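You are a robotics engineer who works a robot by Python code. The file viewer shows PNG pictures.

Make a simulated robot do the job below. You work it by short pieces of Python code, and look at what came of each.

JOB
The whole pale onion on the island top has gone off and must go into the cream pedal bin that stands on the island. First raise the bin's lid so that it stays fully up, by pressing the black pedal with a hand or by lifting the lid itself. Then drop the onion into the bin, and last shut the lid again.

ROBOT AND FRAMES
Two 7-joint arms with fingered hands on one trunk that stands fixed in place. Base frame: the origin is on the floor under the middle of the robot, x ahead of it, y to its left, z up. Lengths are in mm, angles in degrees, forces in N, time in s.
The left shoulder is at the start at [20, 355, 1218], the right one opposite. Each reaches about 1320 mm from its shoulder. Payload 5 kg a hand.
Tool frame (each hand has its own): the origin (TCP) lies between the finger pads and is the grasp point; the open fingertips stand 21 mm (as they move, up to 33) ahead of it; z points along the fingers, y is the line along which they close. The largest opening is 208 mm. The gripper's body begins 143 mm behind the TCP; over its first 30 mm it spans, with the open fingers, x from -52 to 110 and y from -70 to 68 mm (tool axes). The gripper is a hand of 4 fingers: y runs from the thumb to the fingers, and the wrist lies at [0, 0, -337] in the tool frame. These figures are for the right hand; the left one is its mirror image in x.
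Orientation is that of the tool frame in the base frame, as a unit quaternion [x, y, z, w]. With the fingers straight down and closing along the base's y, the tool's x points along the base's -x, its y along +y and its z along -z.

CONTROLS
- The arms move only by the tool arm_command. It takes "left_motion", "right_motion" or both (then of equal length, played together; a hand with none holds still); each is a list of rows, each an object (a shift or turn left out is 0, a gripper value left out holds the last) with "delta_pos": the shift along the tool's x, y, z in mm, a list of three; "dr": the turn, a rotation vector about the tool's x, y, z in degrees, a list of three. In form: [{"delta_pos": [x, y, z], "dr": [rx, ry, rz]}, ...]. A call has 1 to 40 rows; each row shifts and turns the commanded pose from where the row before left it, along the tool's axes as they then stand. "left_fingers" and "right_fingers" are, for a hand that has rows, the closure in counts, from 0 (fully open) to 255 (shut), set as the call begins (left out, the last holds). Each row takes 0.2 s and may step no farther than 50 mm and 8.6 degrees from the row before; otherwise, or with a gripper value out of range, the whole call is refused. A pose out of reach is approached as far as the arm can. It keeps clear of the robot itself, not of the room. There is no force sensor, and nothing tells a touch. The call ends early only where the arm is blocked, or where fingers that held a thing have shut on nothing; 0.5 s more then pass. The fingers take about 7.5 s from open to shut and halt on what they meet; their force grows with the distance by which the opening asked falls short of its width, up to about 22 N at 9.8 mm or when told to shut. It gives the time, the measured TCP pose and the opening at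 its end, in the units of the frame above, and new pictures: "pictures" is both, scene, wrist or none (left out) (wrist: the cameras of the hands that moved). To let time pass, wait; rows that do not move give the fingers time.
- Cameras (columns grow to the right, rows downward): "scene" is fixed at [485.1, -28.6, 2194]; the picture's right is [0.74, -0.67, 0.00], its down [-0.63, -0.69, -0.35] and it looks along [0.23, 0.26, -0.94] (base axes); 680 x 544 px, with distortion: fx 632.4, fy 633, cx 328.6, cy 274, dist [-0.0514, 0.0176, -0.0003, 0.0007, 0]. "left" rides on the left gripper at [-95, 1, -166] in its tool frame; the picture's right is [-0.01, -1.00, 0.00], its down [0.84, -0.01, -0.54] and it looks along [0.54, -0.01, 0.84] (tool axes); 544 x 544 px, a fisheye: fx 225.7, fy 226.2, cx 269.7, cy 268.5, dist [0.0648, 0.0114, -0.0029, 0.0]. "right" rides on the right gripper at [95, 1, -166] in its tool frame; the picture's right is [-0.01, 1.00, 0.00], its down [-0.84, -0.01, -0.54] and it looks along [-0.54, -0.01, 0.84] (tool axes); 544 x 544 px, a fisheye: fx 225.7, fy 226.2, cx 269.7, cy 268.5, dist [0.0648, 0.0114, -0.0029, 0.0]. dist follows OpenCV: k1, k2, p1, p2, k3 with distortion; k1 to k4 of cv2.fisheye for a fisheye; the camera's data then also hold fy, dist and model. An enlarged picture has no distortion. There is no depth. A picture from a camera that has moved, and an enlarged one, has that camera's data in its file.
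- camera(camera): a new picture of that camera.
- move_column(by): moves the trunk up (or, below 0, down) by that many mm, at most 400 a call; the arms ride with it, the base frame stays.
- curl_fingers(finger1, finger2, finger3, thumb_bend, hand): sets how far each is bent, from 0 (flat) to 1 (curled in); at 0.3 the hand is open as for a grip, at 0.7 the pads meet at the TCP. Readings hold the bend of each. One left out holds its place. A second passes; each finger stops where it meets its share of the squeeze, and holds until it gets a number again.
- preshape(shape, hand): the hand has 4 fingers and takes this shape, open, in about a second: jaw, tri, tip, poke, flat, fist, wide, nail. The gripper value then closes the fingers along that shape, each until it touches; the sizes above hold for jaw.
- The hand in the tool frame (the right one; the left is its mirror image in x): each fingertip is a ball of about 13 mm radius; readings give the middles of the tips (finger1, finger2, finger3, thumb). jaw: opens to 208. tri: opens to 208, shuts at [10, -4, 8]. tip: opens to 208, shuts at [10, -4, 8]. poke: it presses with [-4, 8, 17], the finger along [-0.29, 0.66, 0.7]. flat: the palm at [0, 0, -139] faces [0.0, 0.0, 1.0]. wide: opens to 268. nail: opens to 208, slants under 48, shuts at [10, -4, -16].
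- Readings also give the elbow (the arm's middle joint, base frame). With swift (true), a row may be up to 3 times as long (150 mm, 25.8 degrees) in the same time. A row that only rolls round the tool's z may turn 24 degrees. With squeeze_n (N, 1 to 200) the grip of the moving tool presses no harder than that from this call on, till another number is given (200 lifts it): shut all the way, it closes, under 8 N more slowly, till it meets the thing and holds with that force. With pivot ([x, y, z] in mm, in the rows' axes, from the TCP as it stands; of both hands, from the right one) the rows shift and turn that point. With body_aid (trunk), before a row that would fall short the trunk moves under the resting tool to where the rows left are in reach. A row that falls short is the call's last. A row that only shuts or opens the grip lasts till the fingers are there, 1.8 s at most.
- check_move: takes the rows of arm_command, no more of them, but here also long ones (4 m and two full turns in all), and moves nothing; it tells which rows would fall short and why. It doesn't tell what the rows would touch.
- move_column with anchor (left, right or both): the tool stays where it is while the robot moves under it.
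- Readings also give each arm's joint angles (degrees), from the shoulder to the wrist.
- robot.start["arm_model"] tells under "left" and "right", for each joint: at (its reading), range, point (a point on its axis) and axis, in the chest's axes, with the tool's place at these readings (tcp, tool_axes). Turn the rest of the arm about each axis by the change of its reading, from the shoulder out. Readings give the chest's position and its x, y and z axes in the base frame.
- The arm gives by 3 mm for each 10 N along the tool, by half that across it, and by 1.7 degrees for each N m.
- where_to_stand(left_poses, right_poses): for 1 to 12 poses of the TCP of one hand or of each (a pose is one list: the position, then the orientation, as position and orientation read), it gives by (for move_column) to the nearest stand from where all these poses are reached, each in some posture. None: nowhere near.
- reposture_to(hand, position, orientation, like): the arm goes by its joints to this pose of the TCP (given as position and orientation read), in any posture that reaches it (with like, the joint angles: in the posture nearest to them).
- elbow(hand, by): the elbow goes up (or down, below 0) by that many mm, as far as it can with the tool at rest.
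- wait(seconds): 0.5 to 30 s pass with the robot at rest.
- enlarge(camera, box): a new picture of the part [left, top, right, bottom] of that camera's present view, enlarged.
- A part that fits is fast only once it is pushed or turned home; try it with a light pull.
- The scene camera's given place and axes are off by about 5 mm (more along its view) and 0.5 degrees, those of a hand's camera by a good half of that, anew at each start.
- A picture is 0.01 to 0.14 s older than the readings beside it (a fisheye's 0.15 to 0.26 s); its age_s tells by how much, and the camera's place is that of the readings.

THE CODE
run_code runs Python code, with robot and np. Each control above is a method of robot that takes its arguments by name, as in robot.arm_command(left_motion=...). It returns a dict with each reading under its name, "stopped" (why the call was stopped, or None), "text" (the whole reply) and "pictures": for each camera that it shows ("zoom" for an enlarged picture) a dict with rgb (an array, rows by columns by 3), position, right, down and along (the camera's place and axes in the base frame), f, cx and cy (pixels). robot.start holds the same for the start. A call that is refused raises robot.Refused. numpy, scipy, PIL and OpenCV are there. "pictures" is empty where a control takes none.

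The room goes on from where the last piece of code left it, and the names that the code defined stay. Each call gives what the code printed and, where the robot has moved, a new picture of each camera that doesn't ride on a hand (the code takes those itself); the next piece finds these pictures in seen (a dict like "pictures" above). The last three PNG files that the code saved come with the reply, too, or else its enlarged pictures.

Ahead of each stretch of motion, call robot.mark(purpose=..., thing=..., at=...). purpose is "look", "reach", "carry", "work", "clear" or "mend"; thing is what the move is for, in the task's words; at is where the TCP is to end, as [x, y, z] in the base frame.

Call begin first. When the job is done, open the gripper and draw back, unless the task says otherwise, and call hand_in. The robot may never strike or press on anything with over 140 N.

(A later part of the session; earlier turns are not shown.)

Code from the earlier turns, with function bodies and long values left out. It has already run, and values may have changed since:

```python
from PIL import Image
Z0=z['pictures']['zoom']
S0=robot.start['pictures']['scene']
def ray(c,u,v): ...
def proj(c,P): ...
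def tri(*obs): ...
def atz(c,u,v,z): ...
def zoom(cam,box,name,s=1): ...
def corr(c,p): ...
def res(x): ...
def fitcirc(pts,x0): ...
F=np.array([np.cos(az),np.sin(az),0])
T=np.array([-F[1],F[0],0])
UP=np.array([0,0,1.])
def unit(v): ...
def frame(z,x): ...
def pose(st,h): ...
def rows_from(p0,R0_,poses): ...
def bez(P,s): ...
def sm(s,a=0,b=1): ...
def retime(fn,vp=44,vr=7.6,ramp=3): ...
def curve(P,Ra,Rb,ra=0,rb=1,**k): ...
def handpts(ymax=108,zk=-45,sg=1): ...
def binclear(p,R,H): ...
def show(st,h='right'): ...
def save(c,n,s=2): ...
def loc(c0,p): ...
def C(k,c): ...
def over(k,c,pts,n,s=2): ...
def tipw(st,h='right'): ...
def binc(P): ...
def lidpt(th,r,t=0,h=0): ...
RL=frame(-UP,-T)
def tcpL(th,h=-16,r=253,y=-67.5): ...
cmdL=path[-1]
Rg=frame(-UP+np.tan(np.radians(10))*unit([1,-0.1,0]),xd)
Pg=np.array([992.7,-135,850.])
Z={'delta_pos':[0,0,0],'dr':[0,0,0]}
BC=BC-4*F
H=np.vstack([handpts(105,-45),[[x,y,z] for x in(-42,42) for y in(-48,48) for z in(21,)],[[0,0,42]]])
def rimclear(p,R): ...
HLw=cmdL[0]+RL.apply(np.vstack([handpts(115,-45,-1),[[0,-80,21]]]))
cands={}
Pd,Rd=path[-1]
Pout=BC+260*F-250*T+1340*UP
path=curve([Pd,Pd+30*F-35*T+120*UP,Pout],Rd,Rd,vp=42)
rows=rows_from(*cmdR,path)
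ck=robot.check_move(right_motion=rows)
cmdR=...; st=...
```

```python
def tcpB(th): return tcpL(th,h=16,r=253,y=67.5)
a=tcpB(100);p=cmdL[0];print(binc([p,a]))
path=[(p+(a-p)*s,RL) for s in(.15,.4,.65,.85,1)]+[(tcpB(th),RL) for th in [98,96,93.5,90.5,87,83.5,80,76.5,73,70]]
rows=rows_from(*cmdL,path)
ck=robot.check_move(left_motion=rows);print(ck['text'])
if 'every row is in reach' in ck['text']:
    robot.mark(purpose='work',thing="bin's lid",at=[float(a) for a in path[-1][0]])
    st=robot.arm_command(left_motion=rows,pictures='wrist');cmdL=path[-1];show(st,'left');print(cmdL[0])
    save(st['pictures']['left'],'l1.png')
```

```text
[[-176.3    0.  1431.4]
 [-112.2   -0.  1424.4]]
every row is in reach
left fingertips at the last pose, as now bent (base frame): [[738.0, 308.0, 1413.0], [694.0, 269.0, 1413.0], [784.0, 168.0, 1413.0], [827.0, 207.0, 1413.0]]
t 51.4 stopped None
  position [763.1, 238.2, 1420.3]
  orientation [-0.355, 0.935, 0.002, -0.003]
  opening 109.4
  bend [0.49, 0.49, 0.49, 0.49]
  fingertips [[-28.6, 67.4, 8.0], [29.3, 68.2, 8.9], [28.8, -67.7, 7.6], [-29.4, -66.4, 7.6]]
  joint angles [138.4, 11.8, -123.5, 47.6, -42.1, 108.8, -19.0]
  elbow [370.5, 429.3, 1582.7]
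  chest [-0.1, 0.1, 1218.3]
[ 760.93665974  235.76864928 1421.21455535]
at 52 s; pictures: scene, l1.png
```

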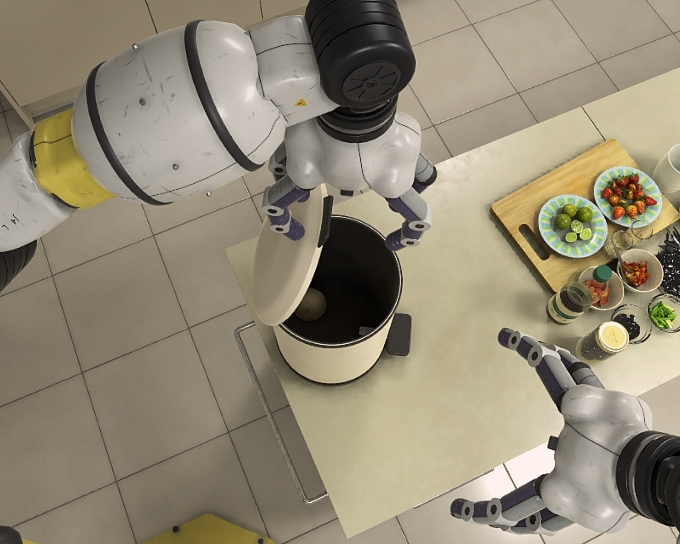

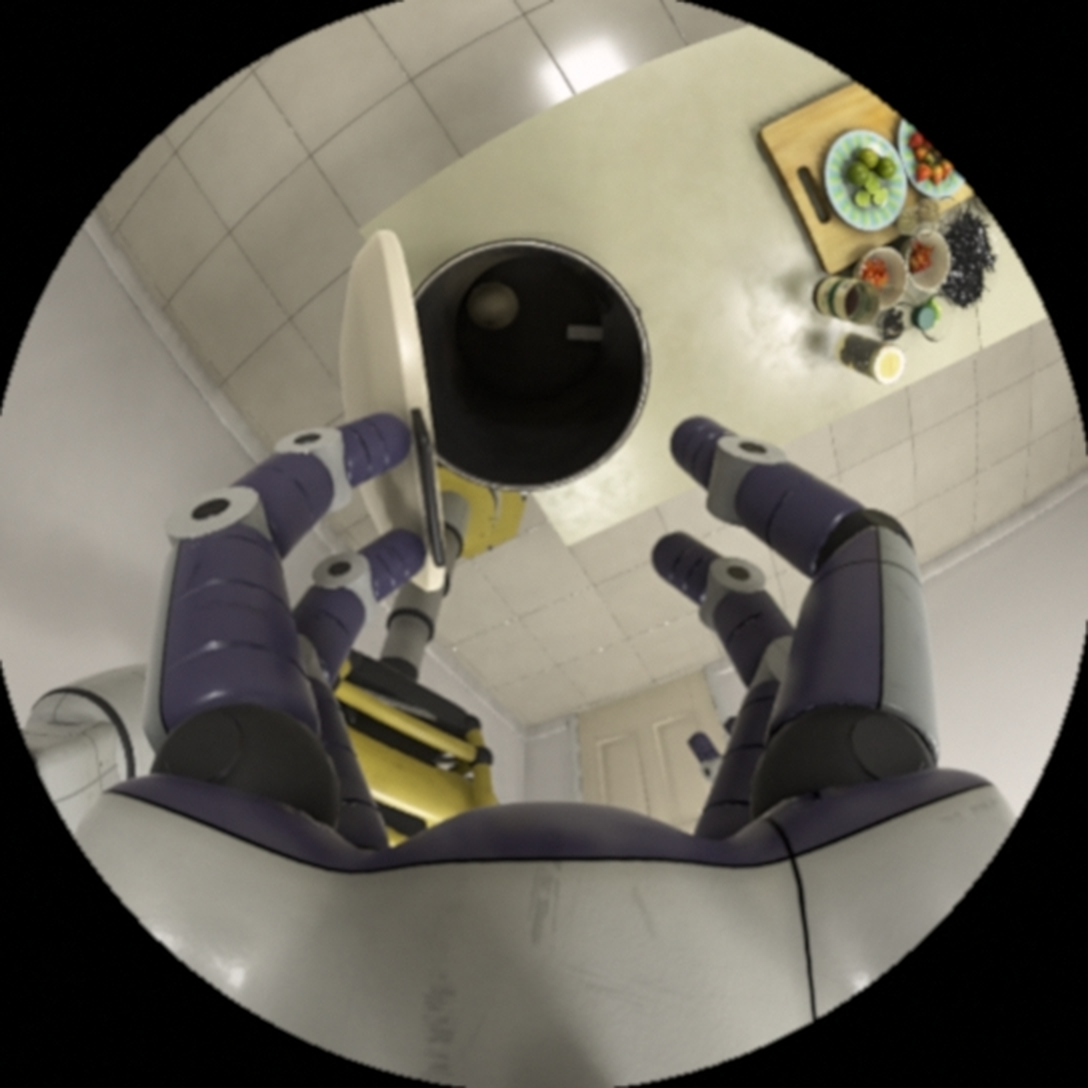

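```python
PLe=np.array([540,400,1490.])
path=curve([cmdL[0],cmdL[0]+[-60,50,60],PLe],RL,RL,vp=28)
rows=rows_from(*cmdL,path)
ck=robot.check_move(left_motion=rows);print(len(rows),ck['text'])
if 'every row is in reach' in ck['text']:
    robot.mark(purpose='clear',thing="bin's lid",at=[float(a) for a in PLe])
    st=robot.arm_command(left_motion=rows,left_fingers=0,pictures='both');cmdL=path[-1];show(st,'left')
    ZE=zoom('scene',[230,190,450,410],'ze.png',1)
    Image.fromarray(np.hstack([Z0['rgb'],ZE['rgb']])).save('ze.png')
    Rr=robot.camera(camera='right')['pictures']['right'];save(Rr,'r1.png')
    Image.fromarray(np.hstack([S0['rgb'],st['pictures']['scene']['rgb']])).save('cmp.png')
```

```text
13 every row is in reach
left fingertips at the last pose, as now bent (base frame): [[517.0, 471.0, 1483.0], [473.0, 433.0, 1483.0], [563.0, 332.0, 1482.0], [606.0, 370.0, 1482.0]]
t 56.1 stopped None
  position [540.2, 401.1, 1490.7]
  orientation [-0.355, 0.935, 0.0, -0.001]
  opening 207.6
  bend [0.3, 0.3, 0.3, 0.3]
  fingertips [[-29.5, 115.5, 9.4], [29.2, 116.0, 9.4], [29.2, -117.6, 8.2], [-29.3, -117.2, 8.3]]
  joint angles [159.7, 36.1, -124.4, 79.1, -40.6, 113.5, -12.0]
  elbow [188.4, 629.9, 1614.3]
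  chest [-0.2, 0.1, 1218.2]
at 56 s; pictures: scene, ze.png, r1.png, cmp.png
```

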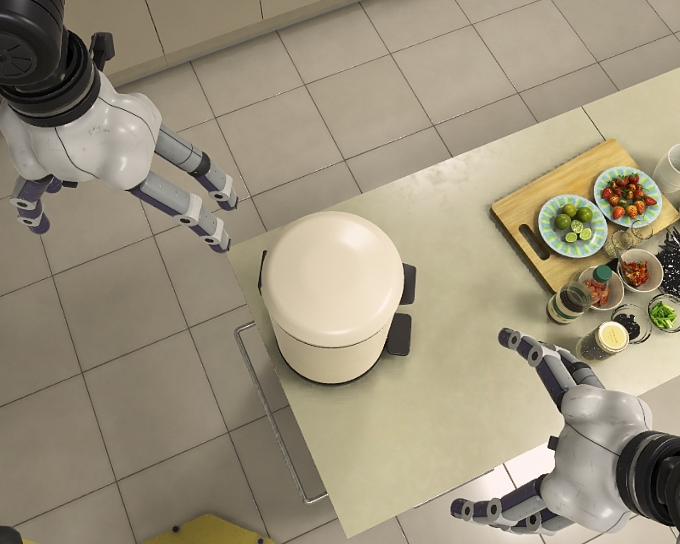

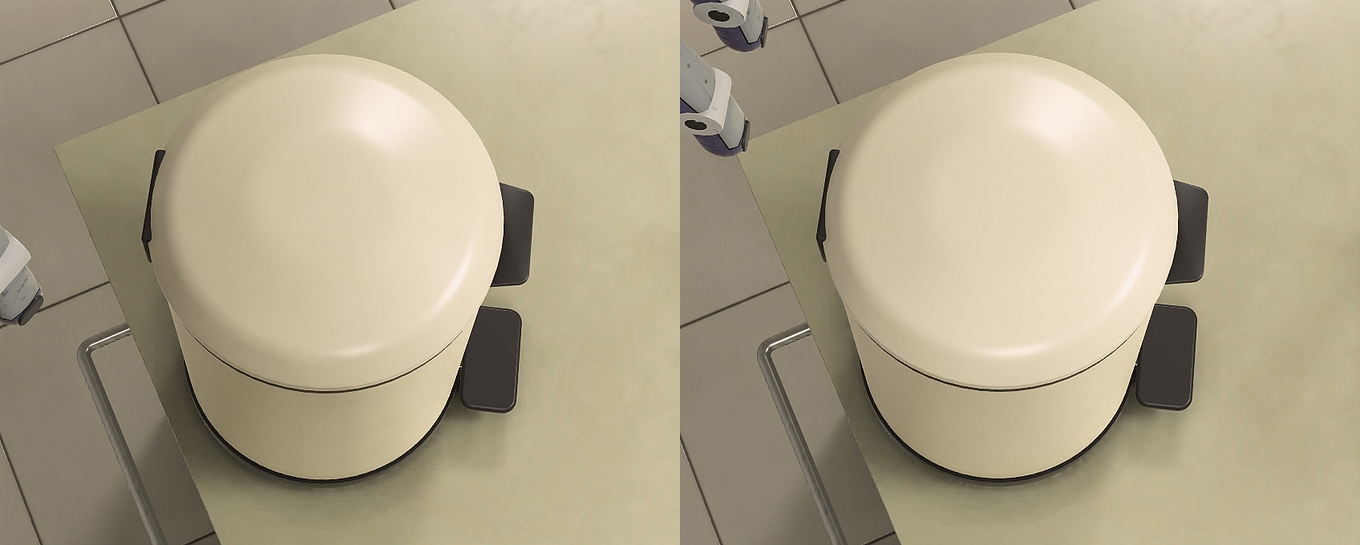

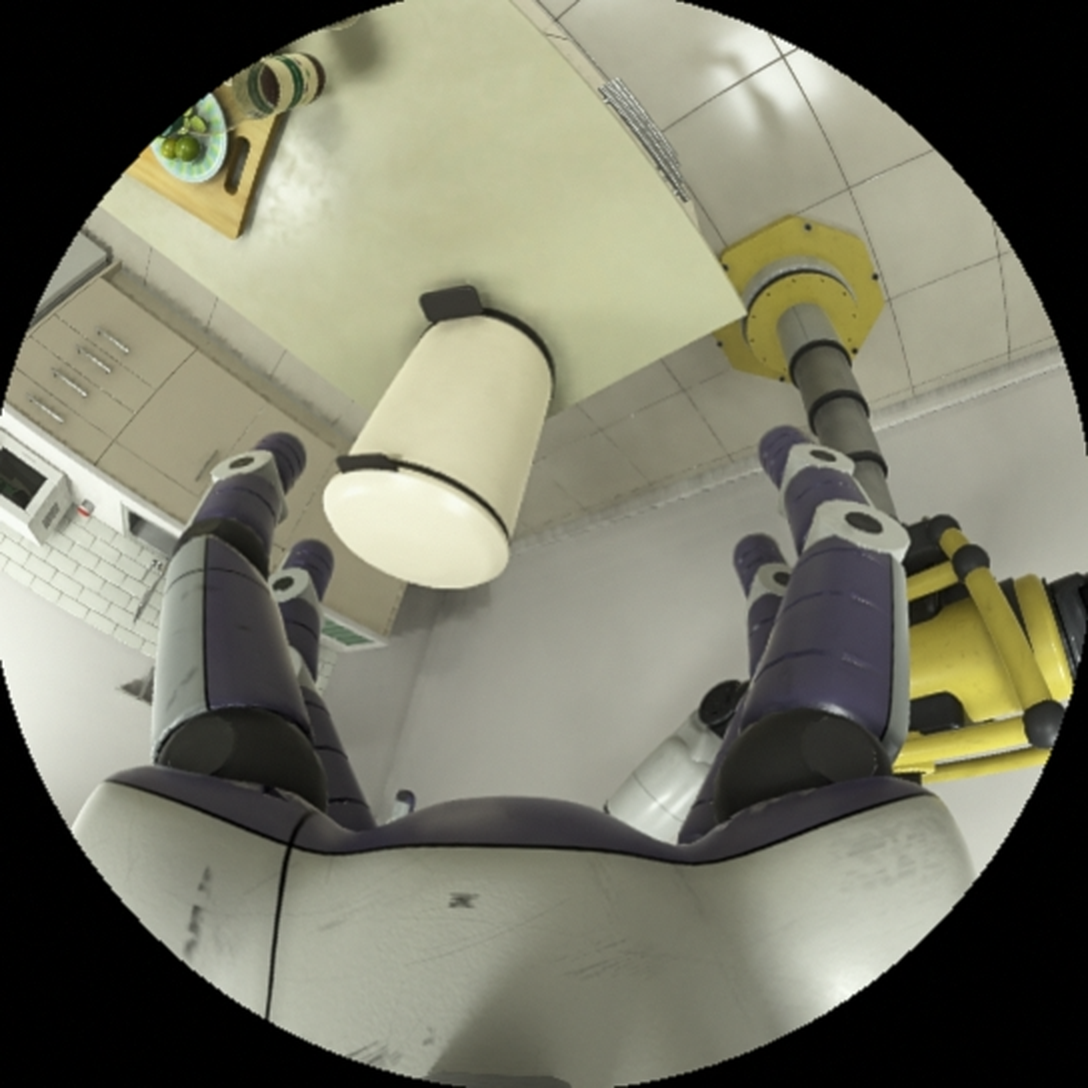

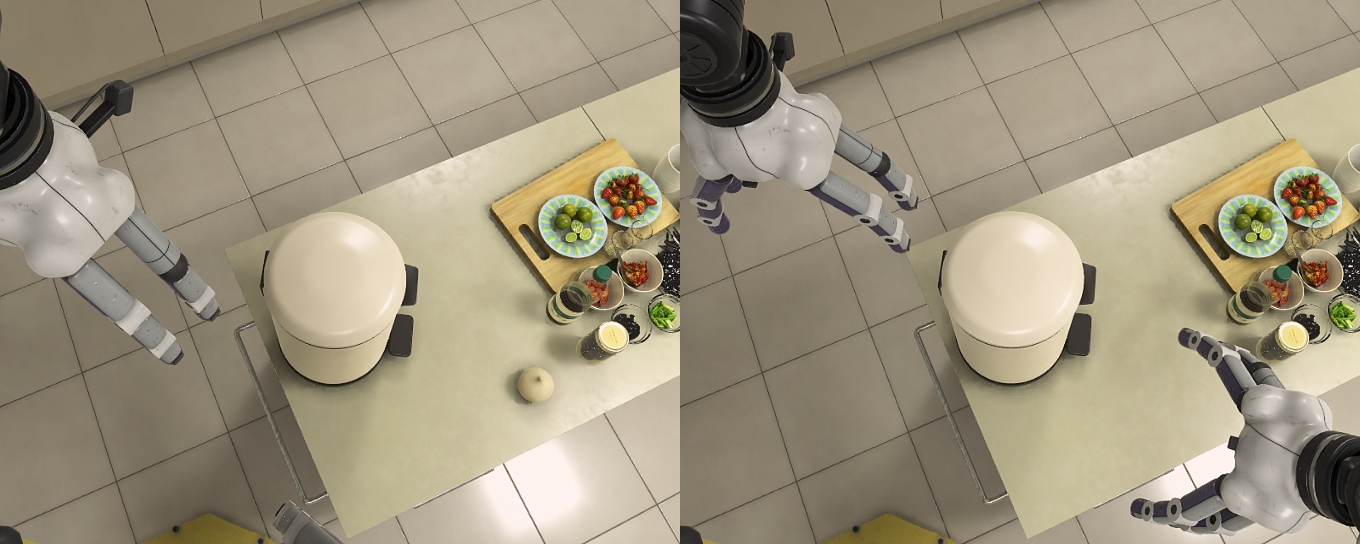

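Request:
hand_in()

```text
Handed in.
```

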